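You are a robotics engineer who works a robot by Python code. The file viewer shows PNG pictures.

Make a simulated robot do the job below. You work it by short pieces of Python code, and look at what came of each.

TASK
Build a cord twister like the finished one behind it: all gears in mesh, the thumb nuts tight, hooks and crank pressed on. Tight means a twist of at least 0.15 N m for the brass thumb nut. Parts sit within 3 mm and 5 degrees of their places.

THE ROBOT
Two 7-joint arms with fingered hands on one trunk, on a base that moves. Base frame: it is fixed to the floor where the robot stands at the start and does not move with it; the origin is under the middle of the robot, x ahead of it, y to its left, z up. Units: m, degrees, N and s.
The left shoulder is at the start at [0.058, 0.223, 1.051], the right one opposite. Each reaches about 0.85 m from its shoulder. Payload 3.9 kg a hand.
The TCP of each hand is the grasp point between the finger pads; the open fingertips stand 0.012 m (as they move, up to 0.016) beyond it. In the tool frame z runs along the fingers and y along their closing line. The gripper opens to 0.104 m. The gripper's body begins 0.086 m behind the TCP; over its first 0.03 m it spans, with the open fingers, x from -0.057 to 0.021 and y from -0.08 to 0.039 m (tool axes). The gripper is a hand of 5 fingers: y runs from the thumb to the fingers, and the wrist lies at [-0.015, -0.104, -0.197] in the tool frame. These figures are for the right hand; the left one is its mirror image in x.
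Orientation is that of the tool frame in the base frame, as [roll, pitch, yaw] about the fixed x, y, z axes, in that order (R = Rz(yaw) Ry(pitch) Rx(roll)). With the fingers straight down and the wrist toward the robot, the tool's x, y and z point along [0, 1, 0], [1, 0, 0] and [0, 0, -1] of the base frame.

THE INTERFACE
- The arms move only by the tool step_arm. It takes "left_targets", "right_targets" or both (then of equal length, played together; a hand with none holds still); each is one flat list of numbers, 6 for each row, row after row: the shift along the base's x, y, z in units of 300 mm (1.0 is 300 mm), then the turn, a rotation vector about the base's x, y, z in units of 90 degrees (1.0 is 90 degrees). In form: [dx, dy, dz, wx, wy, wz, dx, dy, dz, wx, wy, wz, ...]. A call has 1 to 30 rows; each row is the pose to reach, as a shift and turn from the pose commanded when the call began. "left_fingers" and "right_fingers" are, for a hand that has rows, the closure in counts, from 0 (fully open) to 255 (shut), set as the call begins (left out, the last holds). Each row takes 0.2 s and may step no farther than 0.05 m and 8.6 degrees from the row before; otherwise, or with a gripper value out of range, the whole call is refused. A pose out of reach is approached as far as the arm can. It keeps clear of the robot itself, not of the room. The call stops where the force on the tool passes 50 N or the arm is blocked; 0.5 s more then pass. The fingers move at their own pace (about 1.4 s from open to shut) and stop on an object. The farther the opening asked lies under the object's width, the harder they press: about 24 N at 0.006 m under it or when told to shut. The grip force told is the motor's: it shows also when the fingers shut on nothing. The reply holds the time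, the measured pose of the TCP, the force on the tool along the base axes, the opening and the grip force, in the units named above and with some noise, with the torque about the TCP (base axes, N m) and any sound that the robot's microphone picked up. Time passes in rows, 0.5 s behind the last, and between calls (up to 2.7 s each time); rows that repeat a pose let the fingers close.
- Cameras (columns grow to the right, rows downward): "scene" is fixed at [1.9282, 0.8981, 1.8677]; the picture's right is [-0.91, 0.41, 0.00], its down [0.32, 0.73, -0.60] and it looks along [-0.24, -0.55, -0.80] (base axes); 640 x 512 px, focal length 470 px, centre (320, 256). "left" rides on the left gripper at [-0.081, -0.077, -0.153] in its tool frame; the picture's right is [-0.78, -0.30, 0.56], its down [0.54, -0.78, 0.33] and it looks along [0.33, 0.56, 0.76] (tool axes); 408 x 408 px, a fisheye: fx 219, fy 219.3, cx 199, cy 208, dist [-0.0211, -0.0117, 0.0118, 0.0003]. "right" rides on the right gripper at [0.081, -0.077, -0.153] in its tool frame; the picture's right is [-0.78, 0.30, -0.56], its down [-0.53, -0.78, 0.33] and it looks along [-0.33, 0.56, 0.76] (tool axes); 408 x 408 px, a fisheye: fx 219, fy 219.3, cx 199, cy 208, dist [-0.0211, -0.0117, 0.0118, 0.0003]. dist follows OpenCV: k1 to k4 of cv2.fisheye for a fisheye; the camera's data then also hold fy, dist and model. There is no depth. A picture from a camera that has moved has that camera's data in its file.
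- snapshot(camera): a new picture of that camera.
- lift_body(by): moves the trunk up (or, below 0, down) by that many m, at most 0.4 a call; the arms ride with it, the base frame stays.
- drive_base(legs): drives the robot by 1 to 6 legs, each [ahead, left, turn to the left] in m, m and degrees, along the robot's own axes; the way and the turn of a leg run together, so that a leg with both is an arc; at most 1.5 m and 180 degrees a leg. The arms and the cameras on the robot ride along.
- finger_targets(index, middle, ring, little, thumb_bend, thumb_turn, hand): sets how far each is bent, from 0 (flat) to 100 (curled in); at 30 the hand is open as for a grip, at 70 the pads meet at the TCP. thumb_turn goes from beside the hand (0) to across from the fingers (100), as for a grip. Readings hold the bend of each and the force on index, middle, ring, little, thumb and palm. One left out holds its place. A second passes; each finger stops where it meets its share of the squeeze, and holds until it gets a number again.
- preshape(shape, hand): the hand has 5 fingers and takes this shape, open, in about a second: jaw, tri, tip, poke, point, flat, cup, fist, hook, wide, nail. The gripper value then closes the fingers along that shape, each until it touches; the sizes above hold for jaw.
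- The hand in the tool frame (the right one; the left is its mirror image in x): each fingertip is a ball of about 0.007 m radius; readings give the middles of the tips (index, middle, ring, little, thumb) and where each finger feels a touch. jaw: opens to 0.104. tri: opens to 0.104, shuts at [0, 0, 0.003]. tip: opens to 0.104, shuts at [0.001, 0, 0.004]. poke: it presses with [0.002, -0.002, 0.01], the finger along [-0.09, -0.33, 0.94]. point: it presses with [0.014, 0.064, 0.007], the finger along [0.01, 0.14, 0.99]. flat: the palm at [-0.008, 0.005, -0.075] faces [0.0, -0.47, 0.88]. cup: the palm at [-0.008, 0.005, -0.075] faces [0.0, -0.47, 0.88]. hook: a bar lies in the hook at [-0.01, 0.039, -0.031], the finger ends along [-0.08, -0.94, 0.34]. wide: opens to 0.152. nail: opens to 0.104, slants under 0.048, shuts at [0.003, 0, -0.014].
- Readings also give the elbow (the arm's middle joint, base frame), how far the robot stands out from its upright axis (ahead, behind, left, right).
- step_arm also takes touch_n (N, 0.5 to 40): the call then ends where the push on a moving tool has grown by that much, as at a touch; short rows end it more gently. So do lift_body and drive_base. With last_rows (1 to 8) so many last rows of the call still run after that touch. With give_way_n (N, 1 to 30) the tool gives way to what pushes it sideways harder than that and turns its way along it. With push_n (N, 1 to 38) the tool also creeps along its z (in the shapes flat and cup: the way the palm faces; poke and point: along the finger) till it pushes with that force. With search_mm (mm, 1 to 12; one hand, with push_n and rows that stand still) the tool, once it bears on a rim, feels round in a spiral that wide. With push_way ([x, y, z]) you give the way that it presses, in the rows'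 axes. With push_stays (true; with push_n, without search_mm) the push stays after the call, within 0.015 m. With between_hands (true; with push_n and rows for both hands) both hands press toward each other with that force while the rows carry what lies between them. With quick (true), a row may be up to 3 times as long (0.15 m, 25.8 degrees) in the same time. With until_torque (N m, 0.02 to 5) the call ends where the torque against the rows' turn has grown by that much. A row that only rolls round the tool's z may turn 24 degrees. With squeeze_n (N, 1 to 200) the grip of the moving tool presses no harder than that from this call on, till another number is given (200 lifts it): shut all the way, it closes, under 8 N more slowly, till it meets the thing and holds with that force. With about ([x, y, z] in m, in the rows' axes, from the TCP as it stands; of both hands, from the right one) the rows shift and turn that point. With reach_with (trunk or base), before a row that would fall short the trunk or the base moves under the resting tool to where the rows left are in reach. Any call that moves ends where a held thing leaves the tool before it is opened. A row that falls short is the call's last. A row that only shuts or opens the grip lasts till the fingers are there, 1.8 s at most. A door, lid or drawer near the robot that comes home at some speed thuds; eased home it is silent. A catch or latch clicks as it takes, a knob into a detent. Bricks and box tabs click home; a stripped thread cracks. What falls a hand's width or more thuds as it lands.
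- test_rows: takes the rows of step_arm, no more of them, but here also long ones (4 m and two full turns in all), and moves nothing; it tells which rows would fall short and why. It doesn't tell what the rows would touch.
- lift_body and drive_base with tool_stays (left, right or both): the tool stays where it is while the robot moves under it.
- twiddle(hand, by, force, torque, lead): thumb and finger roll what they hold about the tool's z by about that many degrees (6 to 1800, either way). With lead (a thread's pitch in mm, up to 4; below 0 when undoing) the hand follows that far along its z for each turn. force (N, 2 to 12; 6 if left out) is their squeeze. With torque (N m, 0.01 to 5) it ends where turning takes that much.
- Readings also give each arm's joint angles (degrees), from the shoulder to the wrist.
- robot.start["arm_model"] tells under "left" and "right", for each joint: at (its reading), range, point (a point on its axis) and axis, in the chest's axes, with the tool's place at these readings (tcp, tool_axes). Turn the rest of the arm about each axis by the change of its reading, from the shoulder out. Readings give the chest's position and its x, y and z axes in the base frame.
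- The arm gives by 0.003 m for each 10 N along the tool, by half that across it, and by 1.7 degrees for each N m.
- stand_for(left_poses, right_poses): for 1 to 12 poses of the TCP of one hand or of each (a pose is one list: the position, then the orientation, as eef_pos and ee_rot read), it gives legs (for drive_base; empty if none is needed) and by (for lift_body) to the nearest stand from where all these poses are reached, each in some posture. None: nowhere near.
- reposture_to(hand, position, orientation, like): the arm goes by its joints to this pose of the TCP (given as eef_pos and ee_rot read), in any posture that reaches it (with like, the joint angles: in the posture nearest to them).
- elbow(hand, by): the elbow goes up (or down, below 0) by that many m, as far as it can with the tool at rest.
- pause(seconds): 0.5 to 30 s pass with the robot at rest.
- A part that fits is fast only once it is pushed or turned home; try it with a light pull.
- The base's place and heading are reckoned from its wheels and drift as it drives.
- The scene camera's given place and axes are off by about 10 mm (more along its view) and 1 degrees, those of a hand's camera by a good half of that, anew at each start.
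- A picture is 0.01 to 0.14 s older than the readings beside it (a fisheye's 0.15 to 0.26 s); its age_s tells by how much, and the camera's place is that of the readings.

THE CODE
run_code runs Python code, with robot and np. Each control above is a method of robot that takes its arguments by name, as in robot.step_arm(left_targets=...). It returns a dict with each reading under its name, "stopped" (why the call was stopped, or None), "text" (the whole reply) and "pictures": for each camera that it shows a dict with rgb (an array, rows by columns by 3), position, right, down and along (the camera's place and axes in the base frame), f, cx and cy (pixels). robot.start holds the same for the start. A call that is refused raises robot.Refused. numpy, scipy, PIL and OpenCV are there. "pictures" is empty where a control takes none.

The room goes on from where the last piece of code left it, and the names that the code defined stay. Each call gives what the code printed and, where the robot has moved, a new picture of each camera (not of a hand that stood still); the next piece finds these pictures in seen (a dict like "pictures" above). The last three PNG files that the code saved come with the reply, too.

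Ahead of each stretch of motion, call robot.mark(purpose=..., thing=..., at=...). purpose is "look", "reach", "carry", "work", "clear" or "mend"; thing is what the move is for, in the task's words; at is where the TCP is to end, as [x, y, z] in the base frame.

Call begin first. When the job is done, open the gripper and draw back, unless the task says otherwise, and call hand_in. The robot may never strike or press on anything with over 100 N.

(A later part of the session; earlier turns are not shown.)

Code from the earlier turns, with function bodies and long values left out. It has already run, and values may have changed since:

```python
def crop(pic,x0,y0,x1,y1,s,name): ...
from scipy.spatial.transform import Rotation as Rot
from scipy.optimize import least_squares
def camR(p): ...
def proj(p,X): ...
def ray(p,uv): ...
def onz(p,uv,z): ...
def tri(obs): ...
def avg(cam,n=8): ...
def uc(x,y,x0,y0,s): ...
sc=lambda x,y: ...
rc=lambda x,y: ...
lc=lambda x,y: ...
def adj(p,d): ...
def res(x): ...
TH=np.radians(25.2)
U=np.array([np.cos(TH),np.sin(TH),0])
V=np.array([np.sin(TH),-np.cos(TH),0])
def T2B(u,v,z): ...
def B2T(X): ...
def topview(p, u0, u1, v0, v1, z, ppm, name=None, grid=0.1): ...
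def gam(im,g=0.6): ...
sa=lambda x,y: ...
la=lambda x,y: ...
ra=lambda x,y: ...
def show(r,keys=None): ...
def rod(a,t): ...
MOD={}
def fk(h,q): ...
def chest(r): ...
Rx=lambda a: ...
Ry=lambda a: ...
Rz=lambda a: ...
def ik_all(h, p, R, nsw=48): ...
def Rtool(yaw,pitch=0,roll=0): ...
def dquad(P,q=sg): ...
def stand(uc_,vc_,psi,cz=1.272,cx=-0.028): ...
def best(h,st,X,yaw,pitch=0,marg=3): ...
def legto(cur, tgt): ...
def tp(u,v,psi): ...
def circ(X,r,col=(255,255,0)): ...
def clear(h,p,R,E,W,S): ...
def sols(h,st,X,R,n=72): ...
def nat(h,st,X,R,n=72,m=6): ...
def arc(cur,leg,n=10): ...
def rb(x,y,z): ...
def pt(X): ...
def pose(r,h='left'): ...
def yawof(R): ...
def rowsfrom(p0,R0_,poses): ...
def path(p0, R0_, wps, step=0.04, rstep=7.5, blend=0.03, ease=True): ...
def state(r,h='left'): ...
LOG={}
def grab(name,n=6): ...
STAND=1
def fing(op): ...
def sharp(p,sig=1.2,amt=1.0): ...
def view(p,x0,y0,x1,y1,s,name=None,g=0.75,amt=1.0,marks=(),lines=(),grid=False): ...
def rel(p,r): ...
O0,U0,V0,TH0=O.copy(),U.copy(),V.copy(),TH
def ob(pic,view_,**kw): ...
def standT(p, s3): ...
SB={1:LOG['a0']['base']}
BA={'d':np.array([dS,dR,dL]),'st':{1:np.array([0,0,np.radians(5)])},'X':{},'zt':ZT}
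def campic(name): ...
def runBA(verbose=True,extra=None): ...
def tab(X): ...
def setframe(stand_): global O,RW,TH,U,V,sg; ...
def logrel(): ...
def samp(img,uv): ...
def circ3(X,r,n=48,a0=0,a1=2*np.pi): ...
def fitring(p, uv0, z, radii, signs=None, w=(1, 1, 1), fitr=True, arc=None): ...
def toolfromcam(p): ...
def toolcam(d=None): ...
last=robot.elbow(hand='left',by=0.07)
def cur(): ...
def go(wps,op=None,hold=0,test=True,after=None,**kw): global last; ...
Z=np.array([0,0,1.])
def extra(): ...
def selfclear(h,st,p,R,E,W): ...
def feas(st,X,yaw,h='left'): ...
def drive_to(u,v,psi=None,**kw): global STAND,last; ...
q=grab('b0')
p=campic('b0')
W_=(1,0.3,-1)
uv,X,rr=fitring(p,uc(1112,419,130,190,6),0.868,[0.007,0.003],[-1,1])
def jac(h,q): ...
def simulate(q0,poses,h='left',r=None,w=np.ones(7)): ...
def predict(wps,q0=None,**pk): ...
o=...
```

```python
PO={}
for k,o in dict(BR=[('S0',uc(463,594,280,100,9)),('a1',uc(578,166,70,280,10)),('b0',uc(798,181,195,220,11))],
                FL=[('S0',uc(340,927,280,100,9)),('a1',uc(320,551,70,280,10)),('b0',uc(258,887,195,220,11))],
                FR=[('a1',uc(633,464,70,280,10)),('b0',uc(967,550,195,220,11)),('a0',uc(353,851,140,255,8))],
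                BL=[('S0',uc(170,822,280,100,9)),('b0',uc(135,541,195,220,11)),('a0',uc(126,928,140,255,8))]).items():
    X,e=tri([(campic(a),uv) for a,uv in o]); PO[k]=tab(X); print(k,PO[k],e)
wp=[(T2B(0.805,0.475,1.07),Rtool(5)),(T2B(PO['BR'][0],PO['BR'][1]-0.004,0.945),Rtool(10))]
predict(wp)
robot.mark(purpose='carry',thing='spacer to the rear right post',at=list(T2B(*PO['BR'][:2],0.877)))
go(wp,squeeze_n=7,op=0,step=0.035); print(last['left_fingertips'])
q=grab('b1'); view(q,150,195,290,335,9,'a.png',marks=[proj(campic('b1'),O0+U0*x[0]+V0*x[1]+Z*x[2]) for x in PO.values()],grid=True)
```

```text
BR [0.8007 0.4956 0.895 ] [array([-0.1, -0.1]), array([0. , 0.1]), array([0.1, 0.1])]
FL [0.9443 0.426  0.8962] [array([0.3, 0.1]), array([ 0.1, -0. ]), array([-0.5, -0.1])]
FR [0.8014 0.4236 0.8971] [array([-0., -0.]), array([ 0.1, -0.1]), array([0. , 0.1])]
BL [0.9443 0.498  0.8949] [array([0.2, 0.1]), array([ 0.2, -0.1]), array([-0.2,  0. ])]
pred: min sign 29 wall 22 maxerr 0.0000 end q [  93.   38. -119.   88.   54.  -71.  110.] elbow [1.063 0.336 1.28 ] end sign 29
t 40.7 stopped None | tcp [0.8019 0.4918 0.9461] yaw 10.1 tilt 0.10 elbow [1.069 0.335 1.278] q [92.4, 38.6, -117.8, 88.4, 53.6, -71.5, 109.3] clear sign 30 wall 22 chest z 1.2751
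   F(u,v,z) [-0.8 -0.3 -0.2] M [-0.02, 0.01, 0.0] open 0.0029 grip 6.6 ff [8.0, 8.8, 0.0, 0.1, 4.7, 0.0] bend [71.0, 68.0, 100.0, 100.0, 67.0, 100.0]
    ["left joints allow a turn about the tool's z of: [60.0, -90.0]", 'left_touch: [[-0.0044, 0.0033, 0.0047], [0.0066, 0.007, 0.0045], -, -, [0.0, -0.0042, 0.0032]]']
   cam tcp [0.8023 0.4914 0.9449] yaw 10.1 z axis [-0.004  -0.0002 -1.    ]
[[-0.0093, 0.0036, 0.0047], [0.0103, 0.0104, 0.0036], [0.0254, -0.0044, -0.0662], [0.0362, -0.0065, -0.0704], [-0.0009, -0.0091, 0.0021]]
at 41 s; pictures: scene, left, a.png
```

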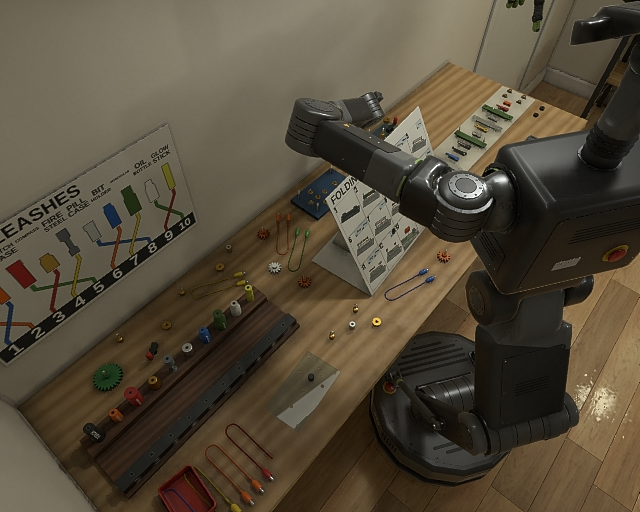

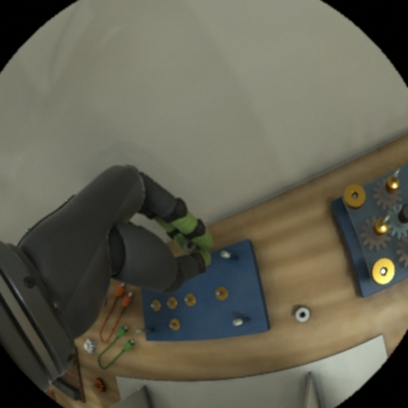

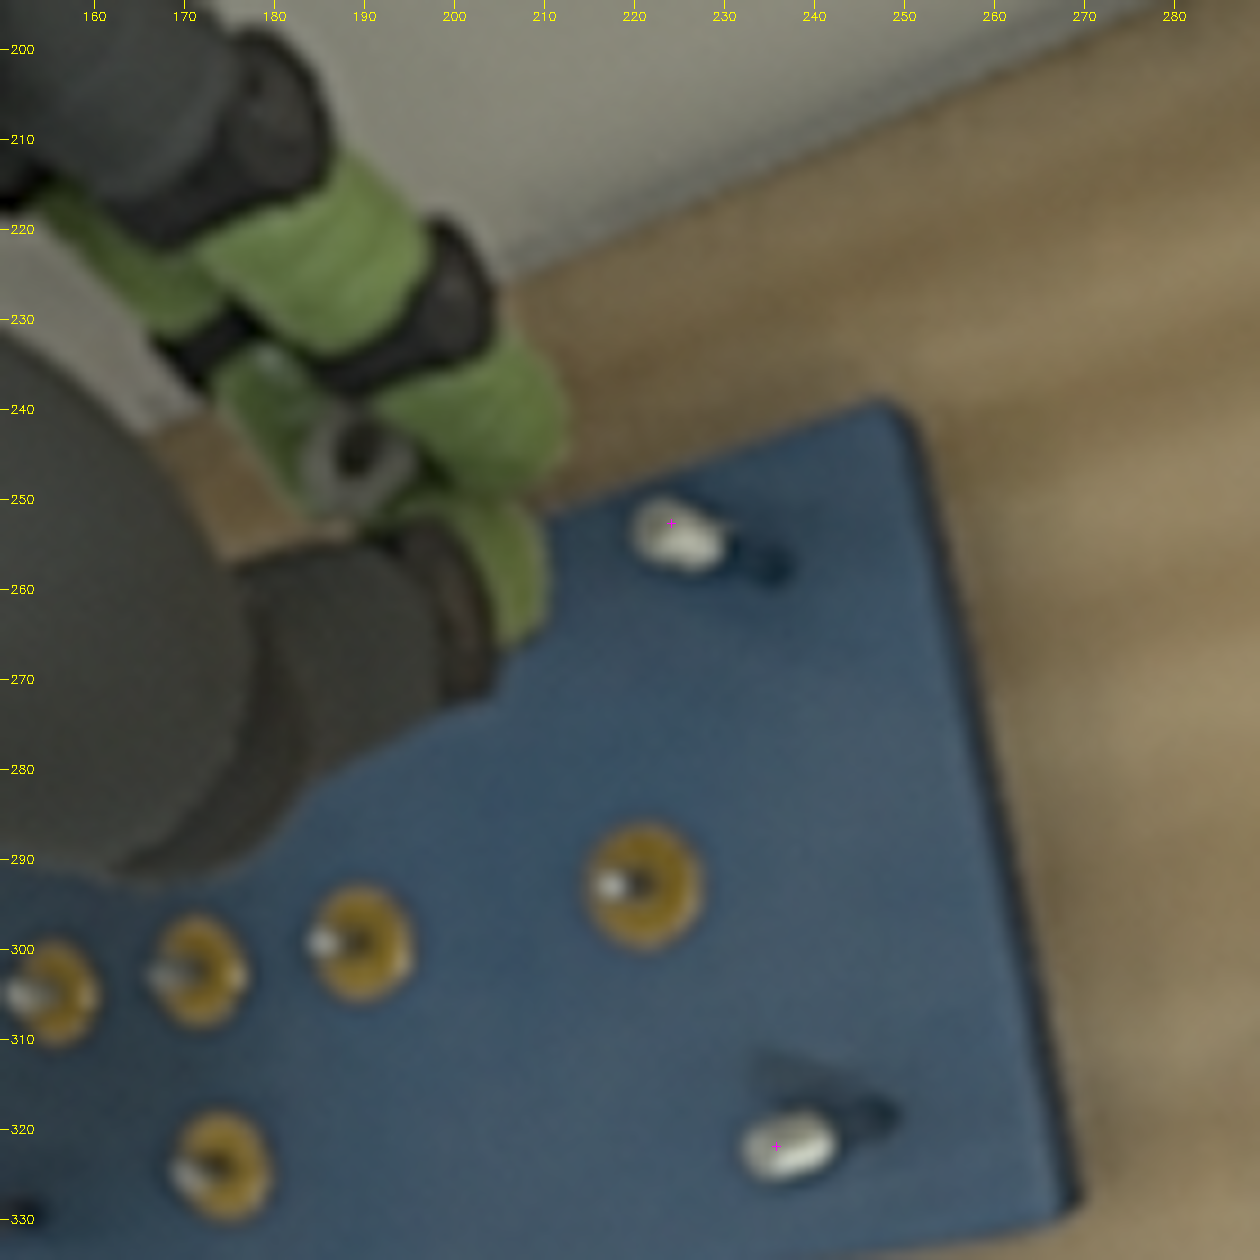

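```python
p=campic('b1')
for k,xy in dict(bG=(644,885),bR=(361,943),bS=(200,971),bL=(55,993),bF=(223,1166)).items():
    uv,X,rr=fitring(p,uc(*xy,150,195,9),0.8645,[0.008],[-1],w=W_); print(k,uv,tab(X),rr); ob('b1',None,**{k:uv})
for k,uv0 in dict(fnBL=(354.3,196),fnFL=(383,270.5)).items():
    uv,X,rr=fitring(p,uv0,0.899,[0.011],[-1],w=(1,0.5,-1)); print(k,uv,tab(X),rr); ob('b1',None,**{k:uv})
uv,X,rr=fitring(p,(302,314),0.868,[0.007,0.003],[-1,1]); print(uv,tab(X),rr); ob('b1',None,sp2=uv)
ks=runBA(False,extra); setframe(STAND)
for k in ('bG','bR','bS','bL','bB','bF','fnBL','fnFL','sp2'): print(k,tab(BA['X'][k]))
def c3(P):
    P=np.array(P)[:,:2]; A=2*(P[1:]-P[0]); b=(P[1:]**2).sum(1)-(P[0]**2).sum(); c=np.linalg.solve(A,b); return c,np.linalg.norm(P[0]-c)
tc=toolcam()
for k,uv in (('a7',uc(427,589,150,190,10)),('a8',uc(299,458,160,200,10)),('b1',uc(355,455,150,195,9))):
    print(k,'tips circle',c3(LOG[k]['tips'][[0,1,4]]),'top',onz(tc,uv,-0.004),onz(tc,uv,-0.006))
print(c3([[-0.0044, 0.0033, 0.0047], [0.0066, 0.007, 0.0045],[0.0, -0.0042, 0.0032]]))
view(LOG['b1'],170,225,250,275,16,'a.png',amt=1.5)
view(LOG['b1'],290,140,408,310,7,'b.png',amt=1.5)
```

```text
bG [220.9451 292.9536] [0.8285 0.4595 0.8645] [0.008]
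bR [189.6711 299.3847] [0.8737 0.4602 0.8645] [0.0081]
bS [171.6448 302.4917] [0.9039 0.4606 0.8645] [0.0082]
bL [155.6399 304.9099] [0.9343 0.4611 0.8645] [0.0084]
bF [174.2957 324.1596] [0.9044 0.4304 0.8645] [0.0082]
fnBL [354.4075 195.1282] [0.6597 0.4976 0.899 ] [0.0108]
fnFL [383.2221 270.6859] [0.6603 0.4258 0.899 ] [0.0107]
[302.0751 314.3064] [0.7431 0.4138 0.868 ] [0.007  0.0027]
cost 56.3 n 243 zt 0.8502+-0.0008
dL [ 0.0029  0.001   0.0056  0.0005 -0.0031 -0.0087] sd [0.0005 0.0005 0.0014 0.0015 0.001  0.0015]
{1: array([ 0.0196, -0.0092,  4.6288]), 2: array([0.0109, 0.0249, 4.9694])}
L0 rms 0.39 {'mat1': array([0.3, 0.9]), 'signtop1': array([ 0.3, -0.8])}
S0 rms 0.29 {'sbL': array([-0.8, -0.2])}
a0 rms 0.20 {'fnBR': array([0.8, 0. ])}
a6 rms 0.93 {'sp1b': array([-0.3, -1.3])}
bG [0.8273 0.4576 0.8659]
bR [0.8724 0.4583 0.8658]
bS [0.9022 0.4587 0.866 ]
bL [0.9326 0.4592 0.8658]
bB [0.9017 0.4893 0.8661]
bF [0.9028 0.4285 0.8662]
fnBL [0.6591 0.4965 0.8978]
fnFL [0.6603 0.4243 0.9   ]
sp2 [0.7425 0.4123 0.8688]
a7 tips circle (array([-0.   , -0.002]), np.float64(0.012605680844645846)) top [ 0.0009 -0.0005 -0.004 ] [-0.0003 -0.0015 -0.006 ]
a8 tips circle (array([0.0016, 0.0015]), np.float64(0.010512927300809381)) top [ 0.0025  0.0034 -0.004 ] [ 0.0014  0.0023 -0.006 ]
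b1 tips circle (array([0.0022, 0.0021]), np.float64(0.011605762402203842)) top [ 0.0029  0.0038 -0.004 ] [ 0.0017  0.0027 -0.006 ]
(array([0.0021, 0.0021]), np.float64(0.006640512985652523))
at 41 s; pictures: a.png, b.png
```

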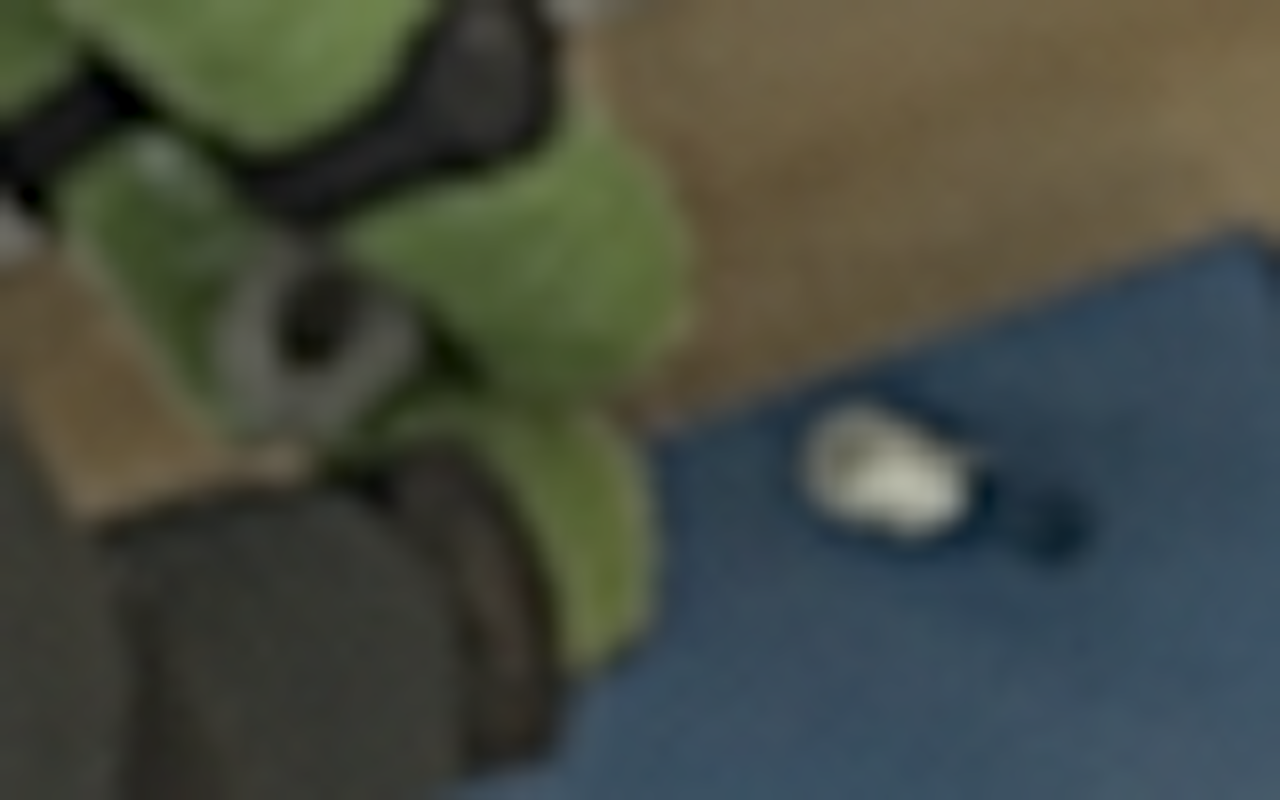

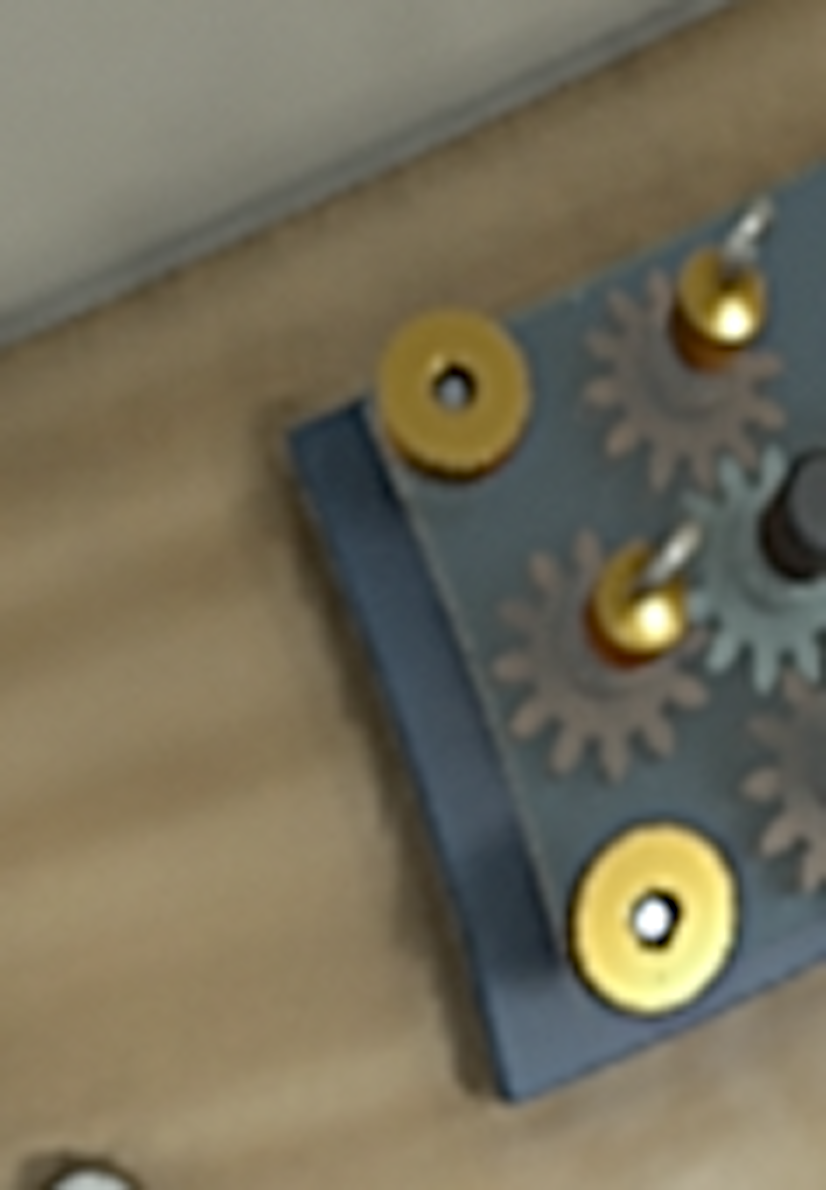

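```python
ob('S0',(280,100,9),pBR=(463,594),pFL=(340,927),pBL=(170,822))
ob('a1',(70,280,10),pBR=(578,166),pFL=(320,551),pFR=(633,464))
ob('b0',(195,220,11),pBR=(798,181),pFL=(258,887),pFR=(967,550),pBL=(135,541))
ob('a0',(140,255,8),pFR=(353,851),pBL=(126,928))
ob('b1',(170,225,16),pBR=(858,458)); ob('b1',(150,195,9),pFR=(772,1149))
ks=runBA(False,extra); setframe(STAND)
for k in ('pBR','pFR','pBL','pFL','bG','bS','bL'): print(k,tab(BA['X'][k]))
p=campic('b1')
for z in (0.862,0.864,0.866): print(z,tab(onz(p,uc(1047,522,170,225,16),z)),tab(onz(p,uc(875,1115,150,195,9),z)))
def post_lines(p,X,r=0.003,z0=0.864):
    top=np.array(X); bot=np.r_[top[:2],z0]
    return [proj(p,circ3(top,r)),proj(p,circ3(bot,r))]
view(LOG['b1'],205,235,265,335,12,'a.png',amt=1.5,lines=post_lines(p,BA['X']['pBR'])+post_lines(p,BA['X']['pFR']))
```

```text
cost 58.7 n 271 zt 0.8503+-0.0008
dL [ 0.0029  0.001   0.0057  0.0005 -0.0031 -0.0086] sd [0.0004 0.0005 0.0014 0.0015 0.0009 0.0014]
{1: array([ 0.0194, -0.0092,  4.6313]), 2: array([0.0109, 0.0249, 4.96  ])}
L0 rms 0.40 {'mat1': array([0.3, 0.9]), 'signtop1': array([ 0.2, -0.8])}
S0 rms 0.28 {'sbL': array([-0.9, -0.2])}
a0 rms 0.20 {'fnBR': array([0.8, 0. ])}
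a6 rms 0.92 {'sp1b': array([-0.3, -1.3])}
pBR [0.8009 0.4935 0.8959]
pFR [0.8014 0.4217 0.8975]
pBL [0.9442 0.4957 0.896 ]
pFL [0.943  0.4236 0.8975]
bG [0.8272 0.4575 0.8658]
bS [0.9021 0.4586 0.866 ]
bL [0.9325 0.4592 0.8658]
0.862 [0.803  0.4949 0.862 ] [0.8037 0.4221 0.862 ]
0.864 [0.8021 0.4943 0.864 ] [0.8029 0.4221 0.864 ]
0.866 [0.8013 0.4937 0.866 ] [0.8021 0.4222 0.866 ]
at 41 s; pictures: a.png
```

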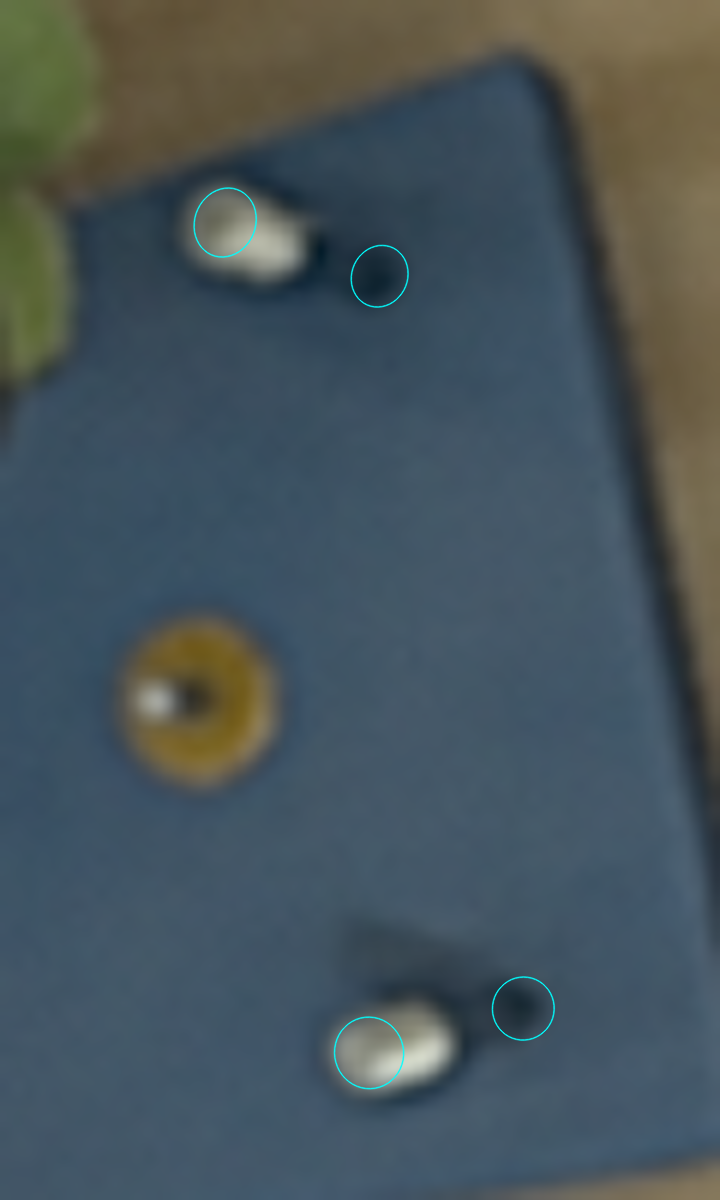

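```python
MAP={k:tab(BA['X'][k]) for k in ('bG','bR','bS','bL','bB','bF','pBR','pFR','pBL','pFL','sp2','fnBL','fnFL')}
def handmask(q):
    f=q['rgbf']; return f
def locate(name,keys,show_=True,zfree=False):
    # shift of the map (odometry frame) that makes the rings in this picture fit
    q=LOG[name]; pa=adj(q,BA['d'][2]); obs=[]
    for k in keys:
        X=T2B(*MAP[k]); uv0=proj(pa,X)
        if k[0]=='b': uv,_,rr=fitring(pa,uv0,X[2],[0.008],[-1],w=W_)
        elif k[:2]=='sp': uv,_,rr=fitring(pa,uv0,X[2],[0.007,0.003],[-1,1])
        elif k[:2]=='fn': uv,_,rr=fitring(pa,uv0,X[2],[0.0108],[-1],w=(1,0.5,-1))
        obs.append((k,X,uv,rr[0]))
    def res(d): return np.r_[np.concatenate([(proj(pa,X+d)-uv)/0.2 for k,X,uv,_ in obs]),d[2]/(0.003 if zfree else 0.0006)]
    s=least_squares(res,np.zeros(3),loss='soft_l1',x_scale=1e-3); d=s.x
    if show_: print('map shift (u,v,z) mm',np.round([d@U*1e3,d@V*1e3,d[2]*1e3],2),{k:(np.round(proj(pa,X+d)-uv,2).tolist(),round(r*1e3,1)) for k,X,uv,r in obs})
    return d
R=Rtool(10); off=np.array([0.002,0.0023,0.0135]); tgt=T2B(0.8012,0.4937,0.902)-R@off
go([(tgt,R)],step=0.015); print(last['left_fingertips'])
q=grab('b2'); d=locate('b2',['bG','bR','bF','sp2']); t,R_=toolfromcam(q); print('post in tool',R_.T@(T2B(0.8012,0.4937,0.898)+d-t))
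pa=adj(q,BA['d'][2])
view(q,150,205,280,335,10,'a.png',amt=1.2,lines=post_lines(pa,T2B(0.8012,0.4937,0.897)+d)+post_lines(pa,T2B(*MAP['pFR'])+d)+[(proj(tc,circ3([0.002,0.0023,z],0.007)),(255,255,0)) for z in (-0.006,0.0135)])
```

```text
t 41.6 stopped None | tcp [0.7993 0.4932 0.9181] yaw 9.7 tilt 0.61 elbow [1.06  0.335 1.264] q [90.5, 36.7, -120.2, 85.8, 51.9, -68.5, 111.5] clear sign 25 wall 21 chest z 1.2716
   F(u,v,z) [-0.6 -0.2  0. ] M [0.02, 0.0, 0.02] open 0.0029 grip 6.7 ff [8.0, 8.8, 0.0, 0.0, 4.6, 0.0] bend [71.0, 68.0, 100.0, 100.0, 67.0, 100.0]
    ["left joints allow a turn about the tool's z of: [60.0, -80.0]", 'left_touch: [[-0.0056, 0.0028, 0.0038], [0.0057, 0.0068, 0.0039], -, -, [0.0006, -0.0032, 0.0026]]']
   cam tcp [0.7997 0.4926 0.9159] yaw 9.7 z axis [ 0.0069 -0.0006 -1.    ]
[[-0.0093, 0.0036, 0.0047], [0.0103, 0.0104, 0.0036], [0.0254, -0.0044, -0.0662], [0.0362, -0.0065, -0.0704], [-0.0007, -0.0107, 0.002]]
map shift (u,v,z) mm [ 0.22  0.77 -3.49] {'bG': ([-0.03, 0.03], np.float64(7.8)), 'bR': ([0.01, -0.04], np.float64(8.0)), 'bF': ([-0.17, 0.05], np.float64(8.1)), 'sp2': ([0.08, -0.03], np.float64(6.9))}
post in tool [0.0015 0.002  0.0214]
at 42 s; pictures: scene, left, a.png
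```

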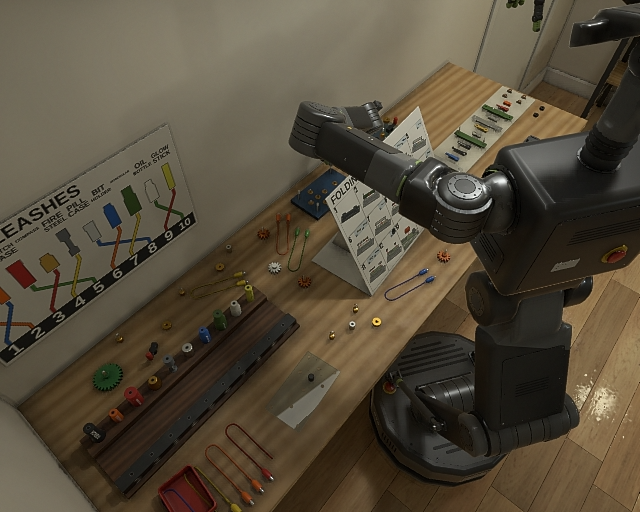

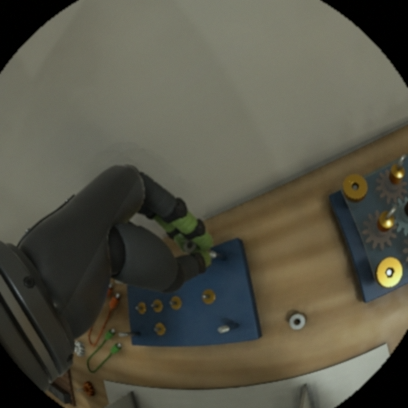

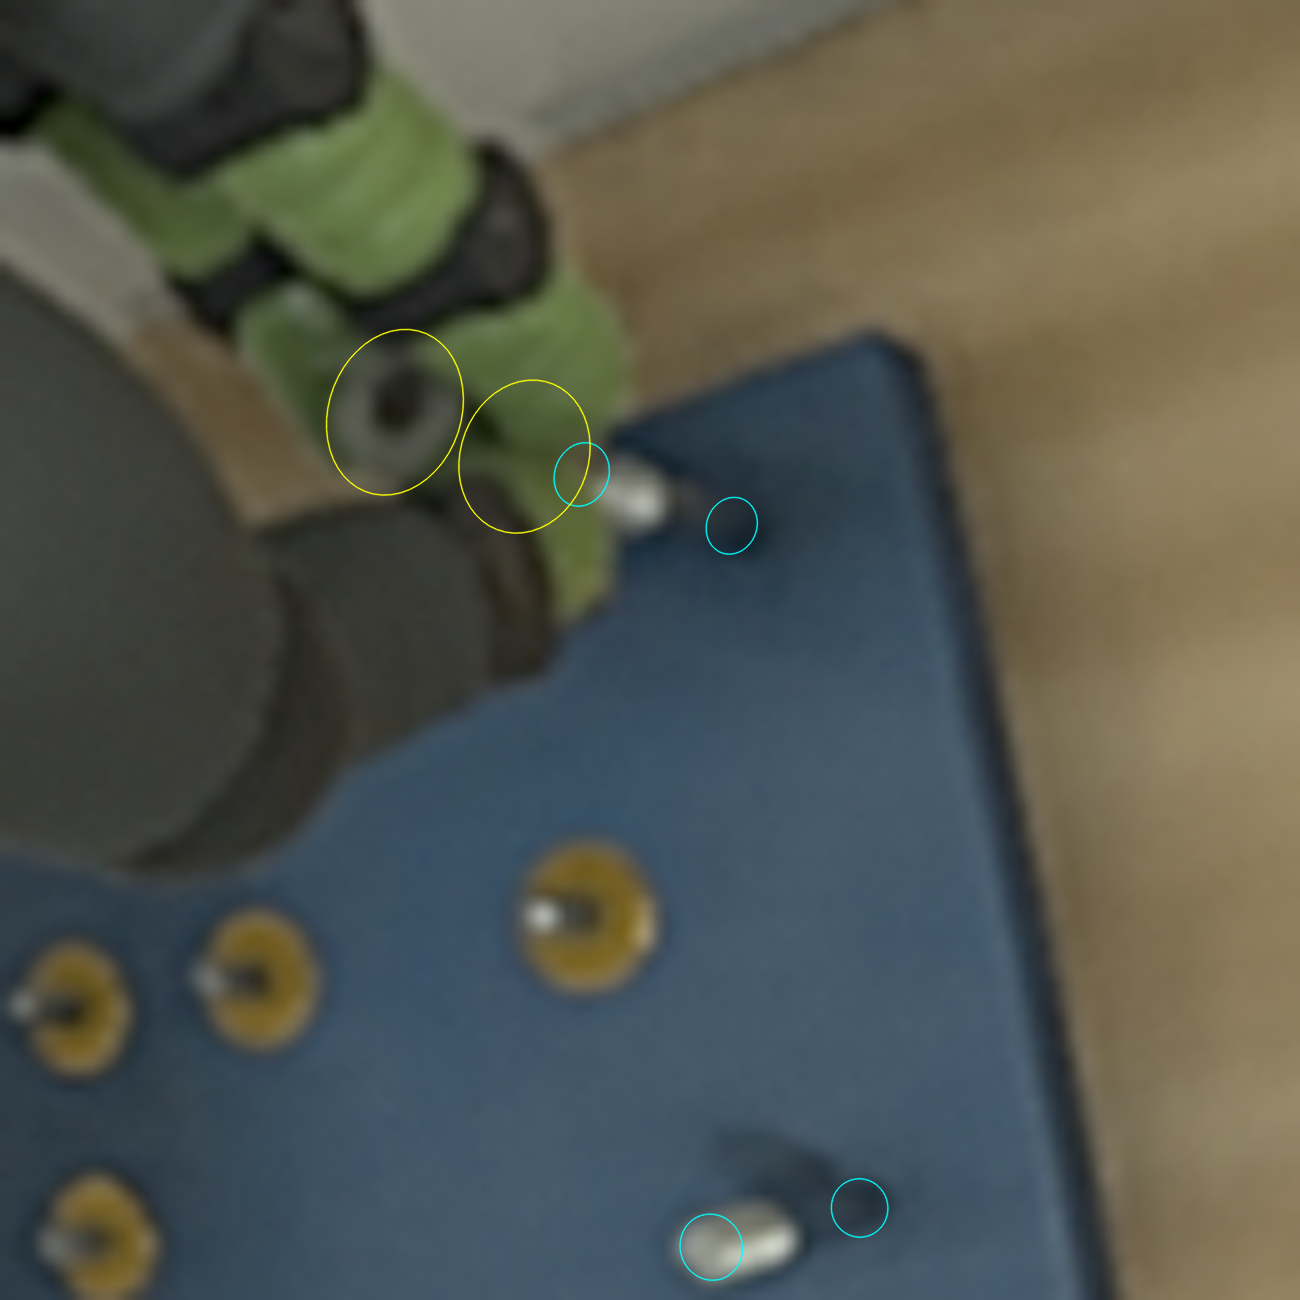

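```python
def move(ds,**kw):
    # rows as plain shifts (base axes) from the commanded pose
    global last
    op=kw.pop('op',None)
    if op is not None: kw['left_fingers']=fing(op)
    rows=[]
    for d_ in ds:
        d_=np.asarray(d_,float); w=d_[3:] if len(d_)==6 else np.zeros(3); rows+=list(d_[:3]/0.3)+list(w/90)
    z0=last['left_eef_pos'][2]
    last=robot.step_arm(left_targets=[float(x) for x in rows],**kw); state(last); t,R=cur(); print('   cam tcp',B2T(t),'dz read %.1f'%((last['left_eef_pos'][2]-z0)*1e3)); return last
def down(dist,lat=np.zeros(3),step=0.004): 
    n=int(np.ceil(dist/step)); return [lat-Z*dist*(i+1)/n for i in range(n)]
lat=R_@np.array([-0.0005,-0.0003,0]); lat[2]=0
move(down(0.044,lat),touch_n=3); print(last['left_fingertips'])
q=grab('b3'); d=locate('b3',['bG','bR','bF','sp2'],zfree=True); t,R_=toolfromcam(q); print('post in tool',R_.T@(T2B(0.8012,0.4937,0.898)+d-t))
view(q,150,205,280,335,10,'a.png',amt=1.2)
```

```text
t 43.2 stopped stopped in row 5 (left hand): the force on the tool changed by as much as was asked; the commanded pose now lies on the row's line, as far along as the tool got | tcp [0.799  0.493  0.9041] yaw 9.7 tilt 0.61 elbow [1.051 0.334 1.255] q [88.6, 36.0, -119.8, 84.6, 50.7, -67.9, 112.2] clear sign 27 wall 21 chest z 1.2716
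   F(u,v,z) [ 1.2  0.2 -0.3] M [0.06, -0.02, 0.02] open 0.002 grip 7.0 ff [6.7, 9.3, 0.0, 0.0, 4.7, 0.0] bend [70.0, 69.0, 100.0, 100.0, 68.0, 100.0]
    ["left joints allow a turn about the tool's z of: [60.0, -80.0]", "stopped in row 5 (left hand): the force on the tool changed by as much as was asked; the commanded pose now lies on the row's line, as far along as the tool got", 'left_touch: [[-0.0068, 0.0024, 0.0039], [0.0057, 0.0062, 0.0048], -, -, [-0.0012, -0.0044, 0.0024]]']
   cam tcp [0.7992 0.4903 0.9027] dz read -14.0
[[-0.0096, 0.0035, 0.004], [0.0102, 0.009, 0.0046], [0.0254, -0.0044, -0.0662], [0.0362, -0.0065, -0.0704], [-0.0027, -0.011, 0.0027]]
map shift (u,v,z) mm [ 0.64 -0.93  0.05] {'bG': ([-0.01, 0.07], np.float64(7.9)), 'bR': ([0.04, -0.06], np.float64(8.2)), 'bF': ([-0.04, 0.09], np.float64(8.3)), 'sp2': ([-0.01, -0.06], np.float64(7.0))}
post in tool [0.0022 0.0028 0.0046]
at 43 s; pictures: scene, left, a.png
```

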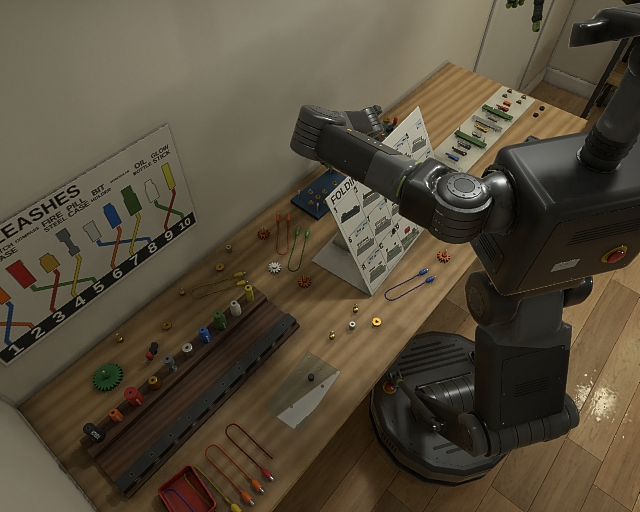

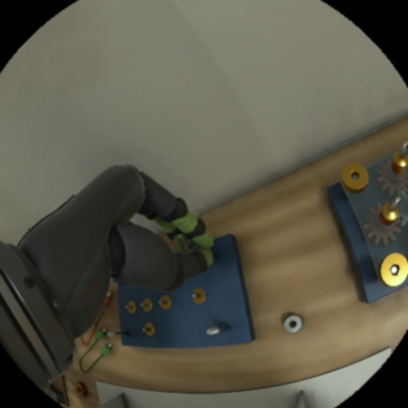

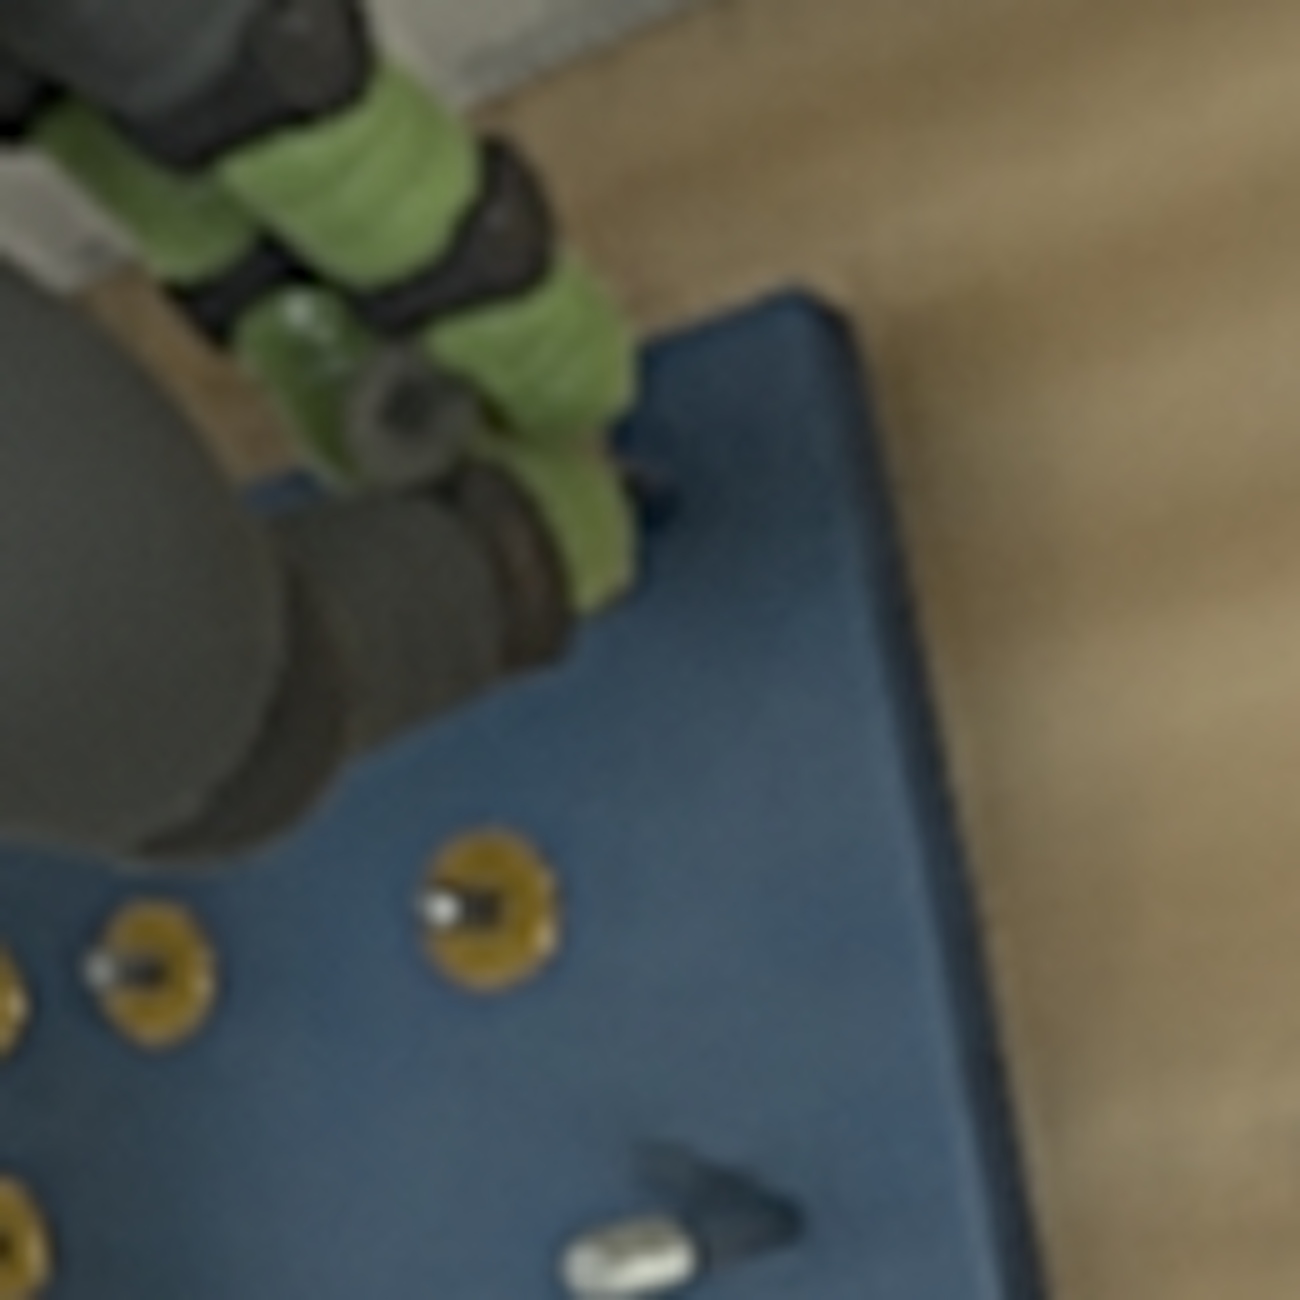

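```python
move(down(0.029),touch_n=5); print(last['left_fingertips'])
q=grab('b4'); d=locate('b4',['bG','bR','bF','sp2'],zfree=True); t,R_=toolfromcam(q); print('post in tool',R_.T@(T2B(0.8012,0.4937,0.898)+d-t))
view(q,150,205,280,335,10,'a.png',amt=1.2)
```

```text
t 45.5 stopped stopped in row 8 (left hand): the force on the tool changed by as much as was asked; the commanded pose now lies on the row's line, as far along as the tool got | tcp [0.7984 0.492  0.8813] yaw 9.7 tilt 0.70 elbow [1.048 0.333 1.238] q [85.4, 35.0, -119.5, 82.0, 48.8, -66.3, 113.1] clear sign 25 wall 22 chest z 1.2716
   F(u,v,z) [ 0.2 -1.2  1.6] M [-0.01, -0.01, -0.01] open 0.0037 grip 6.8 ff [8.5, 11.9, 0.1, 0.1, 5.9, 0.1] bend [70.0, 69.0, 100.0, 100.0, 68.0, 100.0]
    ["left joints allow a turn about the tool's z of: [60.0, -80.0]", "stopped in row 8 (left hand): the force on the tool changed by as much as was asked; the commanded pose now lies on the row's line, as far along as the tool got", 'left_touch: [[-0.0063, 0.0046, 0.0042], [0.0053, 0.0056, 0.0055], -, -, [-0.0006, -0.0057, 0.0035]]']
   cam tcp [0.7995 0.4907 0.8793] dz read -22.8
[[-0.0096, 0.0035, 0.004], [0.0096, 0.0088, 0.0039], [0.0255, -0.0048, -0.0653], [0.0362, -0.0065, -0.0704], [-0.0021, -0.0108, 0.0022]]
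map shift (u,v,z) mm [ 0.54 -0.9  -1.07] {'bG': ([0.02, 0.03], np.float64(8.0)), 'bR': ([0.19, -0.13], np.float64(8.3)), 'bF': ([-0.19, 0.03], np.float64(8.2)), 'sp2': ([-0.02, 0.04], np.float64(6.9))}
post in tool [ 0.0018  0.0026 -0.0176]
at 45 s; pictures: scene, left, a.png
```

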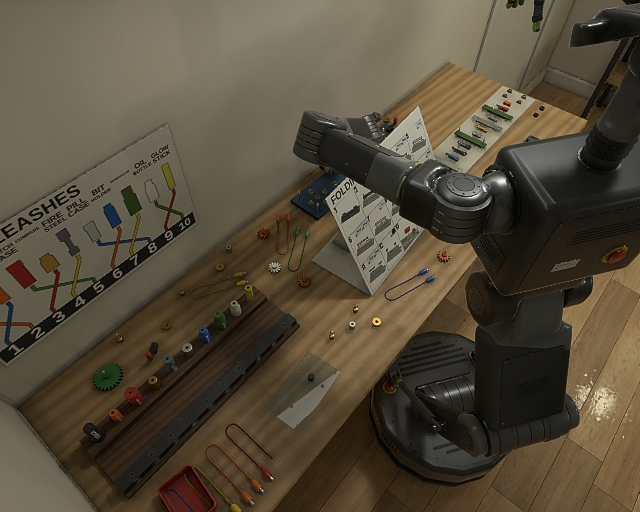

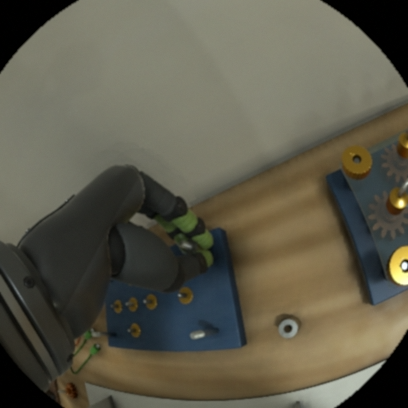

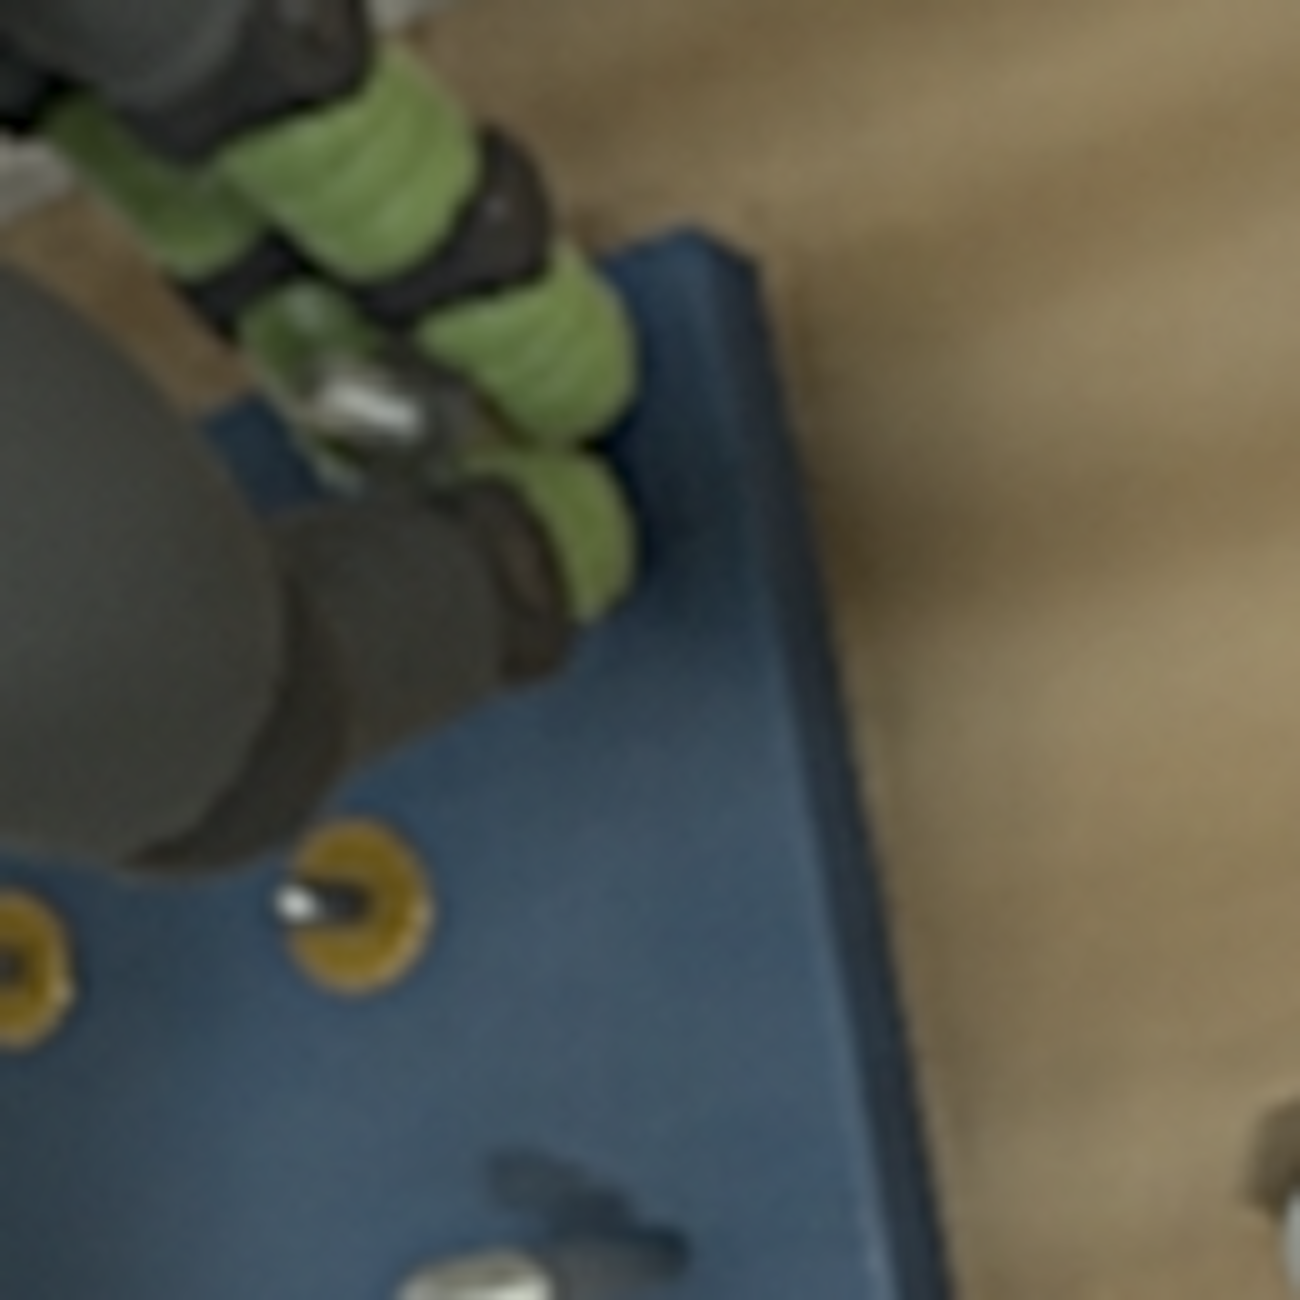

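```python
def edge3d(views):
    N=[];D=[]
    for pic,a,b in views:
        p=campic(pic); n=np.cross(ray(p,a),ray(p,b)); n/=np.linalg.norm(n); N.append(n); D.append(n@p['position'])
    N=np.array(N);D=np.array(D)
    return [tab(np.r_[np.linalg.lstsq(N[:,:2],D-N[:,2]*z,rcond=None)[0],z]) for z in (0.852,0.95,1.05)]
print(edge3d([('a1',uc(522,1063,0,0,3),uc(595,1222,0,0,3)),('a0',uc(597,870,140,255,8),uc(715,938,140,255,8)),('b0',(327,295),(344,326))]))
print(edge3d([('a1',uc(432,897,70,280,10),uc(502,1080,70,280,10)),('b0',uc(550,958,130,190,6),uc(632,1125,130,190,6)),('S0',uc(465,762,240,90,5),uc(500,690,240,90,5))]))
view(LOG['b0'],280,250,408,370,8,'a.png',grid=True)
robot.mark(purpose='clear',thing='spacer on the rear right post',at=list(T2B(0.79,0.48,0.94)))
move([np.zeros(3)],op=0.034)
t,R=cur(); go([(t+Z*0.035,R),(T2B(0.795,0.485,0.945),Rtool(5))],step=0.03)
q=grab('b5'); view(q,150,205,290,345,9,'b.png',amt=1.2)
```

```text
[array([0.7473, 0.3156, 0.852 ]), array([0.7755, 0.8778, 0.95  ]), array([0.8043, 1.4516, 1.05  ])]
[array([0.9999, 0.3226, 0.852 ]), array([0.9134, 0.3264, 0.95  ]), array([0.8252, 0.3301, 1.05  ])]
t 47.1 stopped None | tcp [0.7979 0.4918 0.8809] yaw 9.7 tilt 0.61 elbow [1.048 0.333 1.238] q [85.4, 35.0, -119.5, 82.1, 48.8, -66.4, 113.1] clear sign 25 wall 23 chest z 1.2716
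   F(u,v,z) [-0.8  0.9 -0.5] M [-0.01, -0.05, -0.03] open 0.0345 grip 0.1 ff [0.0, 0.0, 0.0, 0.0, 0.0, 0.0] bend [57.0, 57.0, 95.0, 96.0, 57.0, 100.0]
    ["left joints allow a turn about the tool's z of: [60.0, -80.0]", 'left_mean force: [0.43, 0.28, 0.39]']
   cam tcp [0.7991 0.4903 0.8789] dz read -0.4
t 48.4 stopped None | tcp [0.7942 0.4864 0.9442] yaw 5.2 tilt 0.10 elbow [1.071 0.334 1.276] q [93.3, 39.1, -118.0, 89.9, 52.8, -69.5, 106.3] clear sign 24 wall 28 chest z 1.2688
   F(u,v,z) [-0.5  0.   0.7] M [0.02, -0.03, -0.01] open 0.0345 grip 0.0 ff [0.1, 0.0, 0.1, 0.0, 0.0, 0.0] bend [57.0, 57.0, 95.0, 96.0, 57.0, 100.0]
    ["left joints allow a turn about the tool's z of: [60.0, -90.0]"]
   cam tcp [0.7945 0.4863 0.9441] yaw 5.2 z axis [-0.0011 -0.002  -1.    ]
at 48 s; pictures: scene, left, a.png, b.png
```

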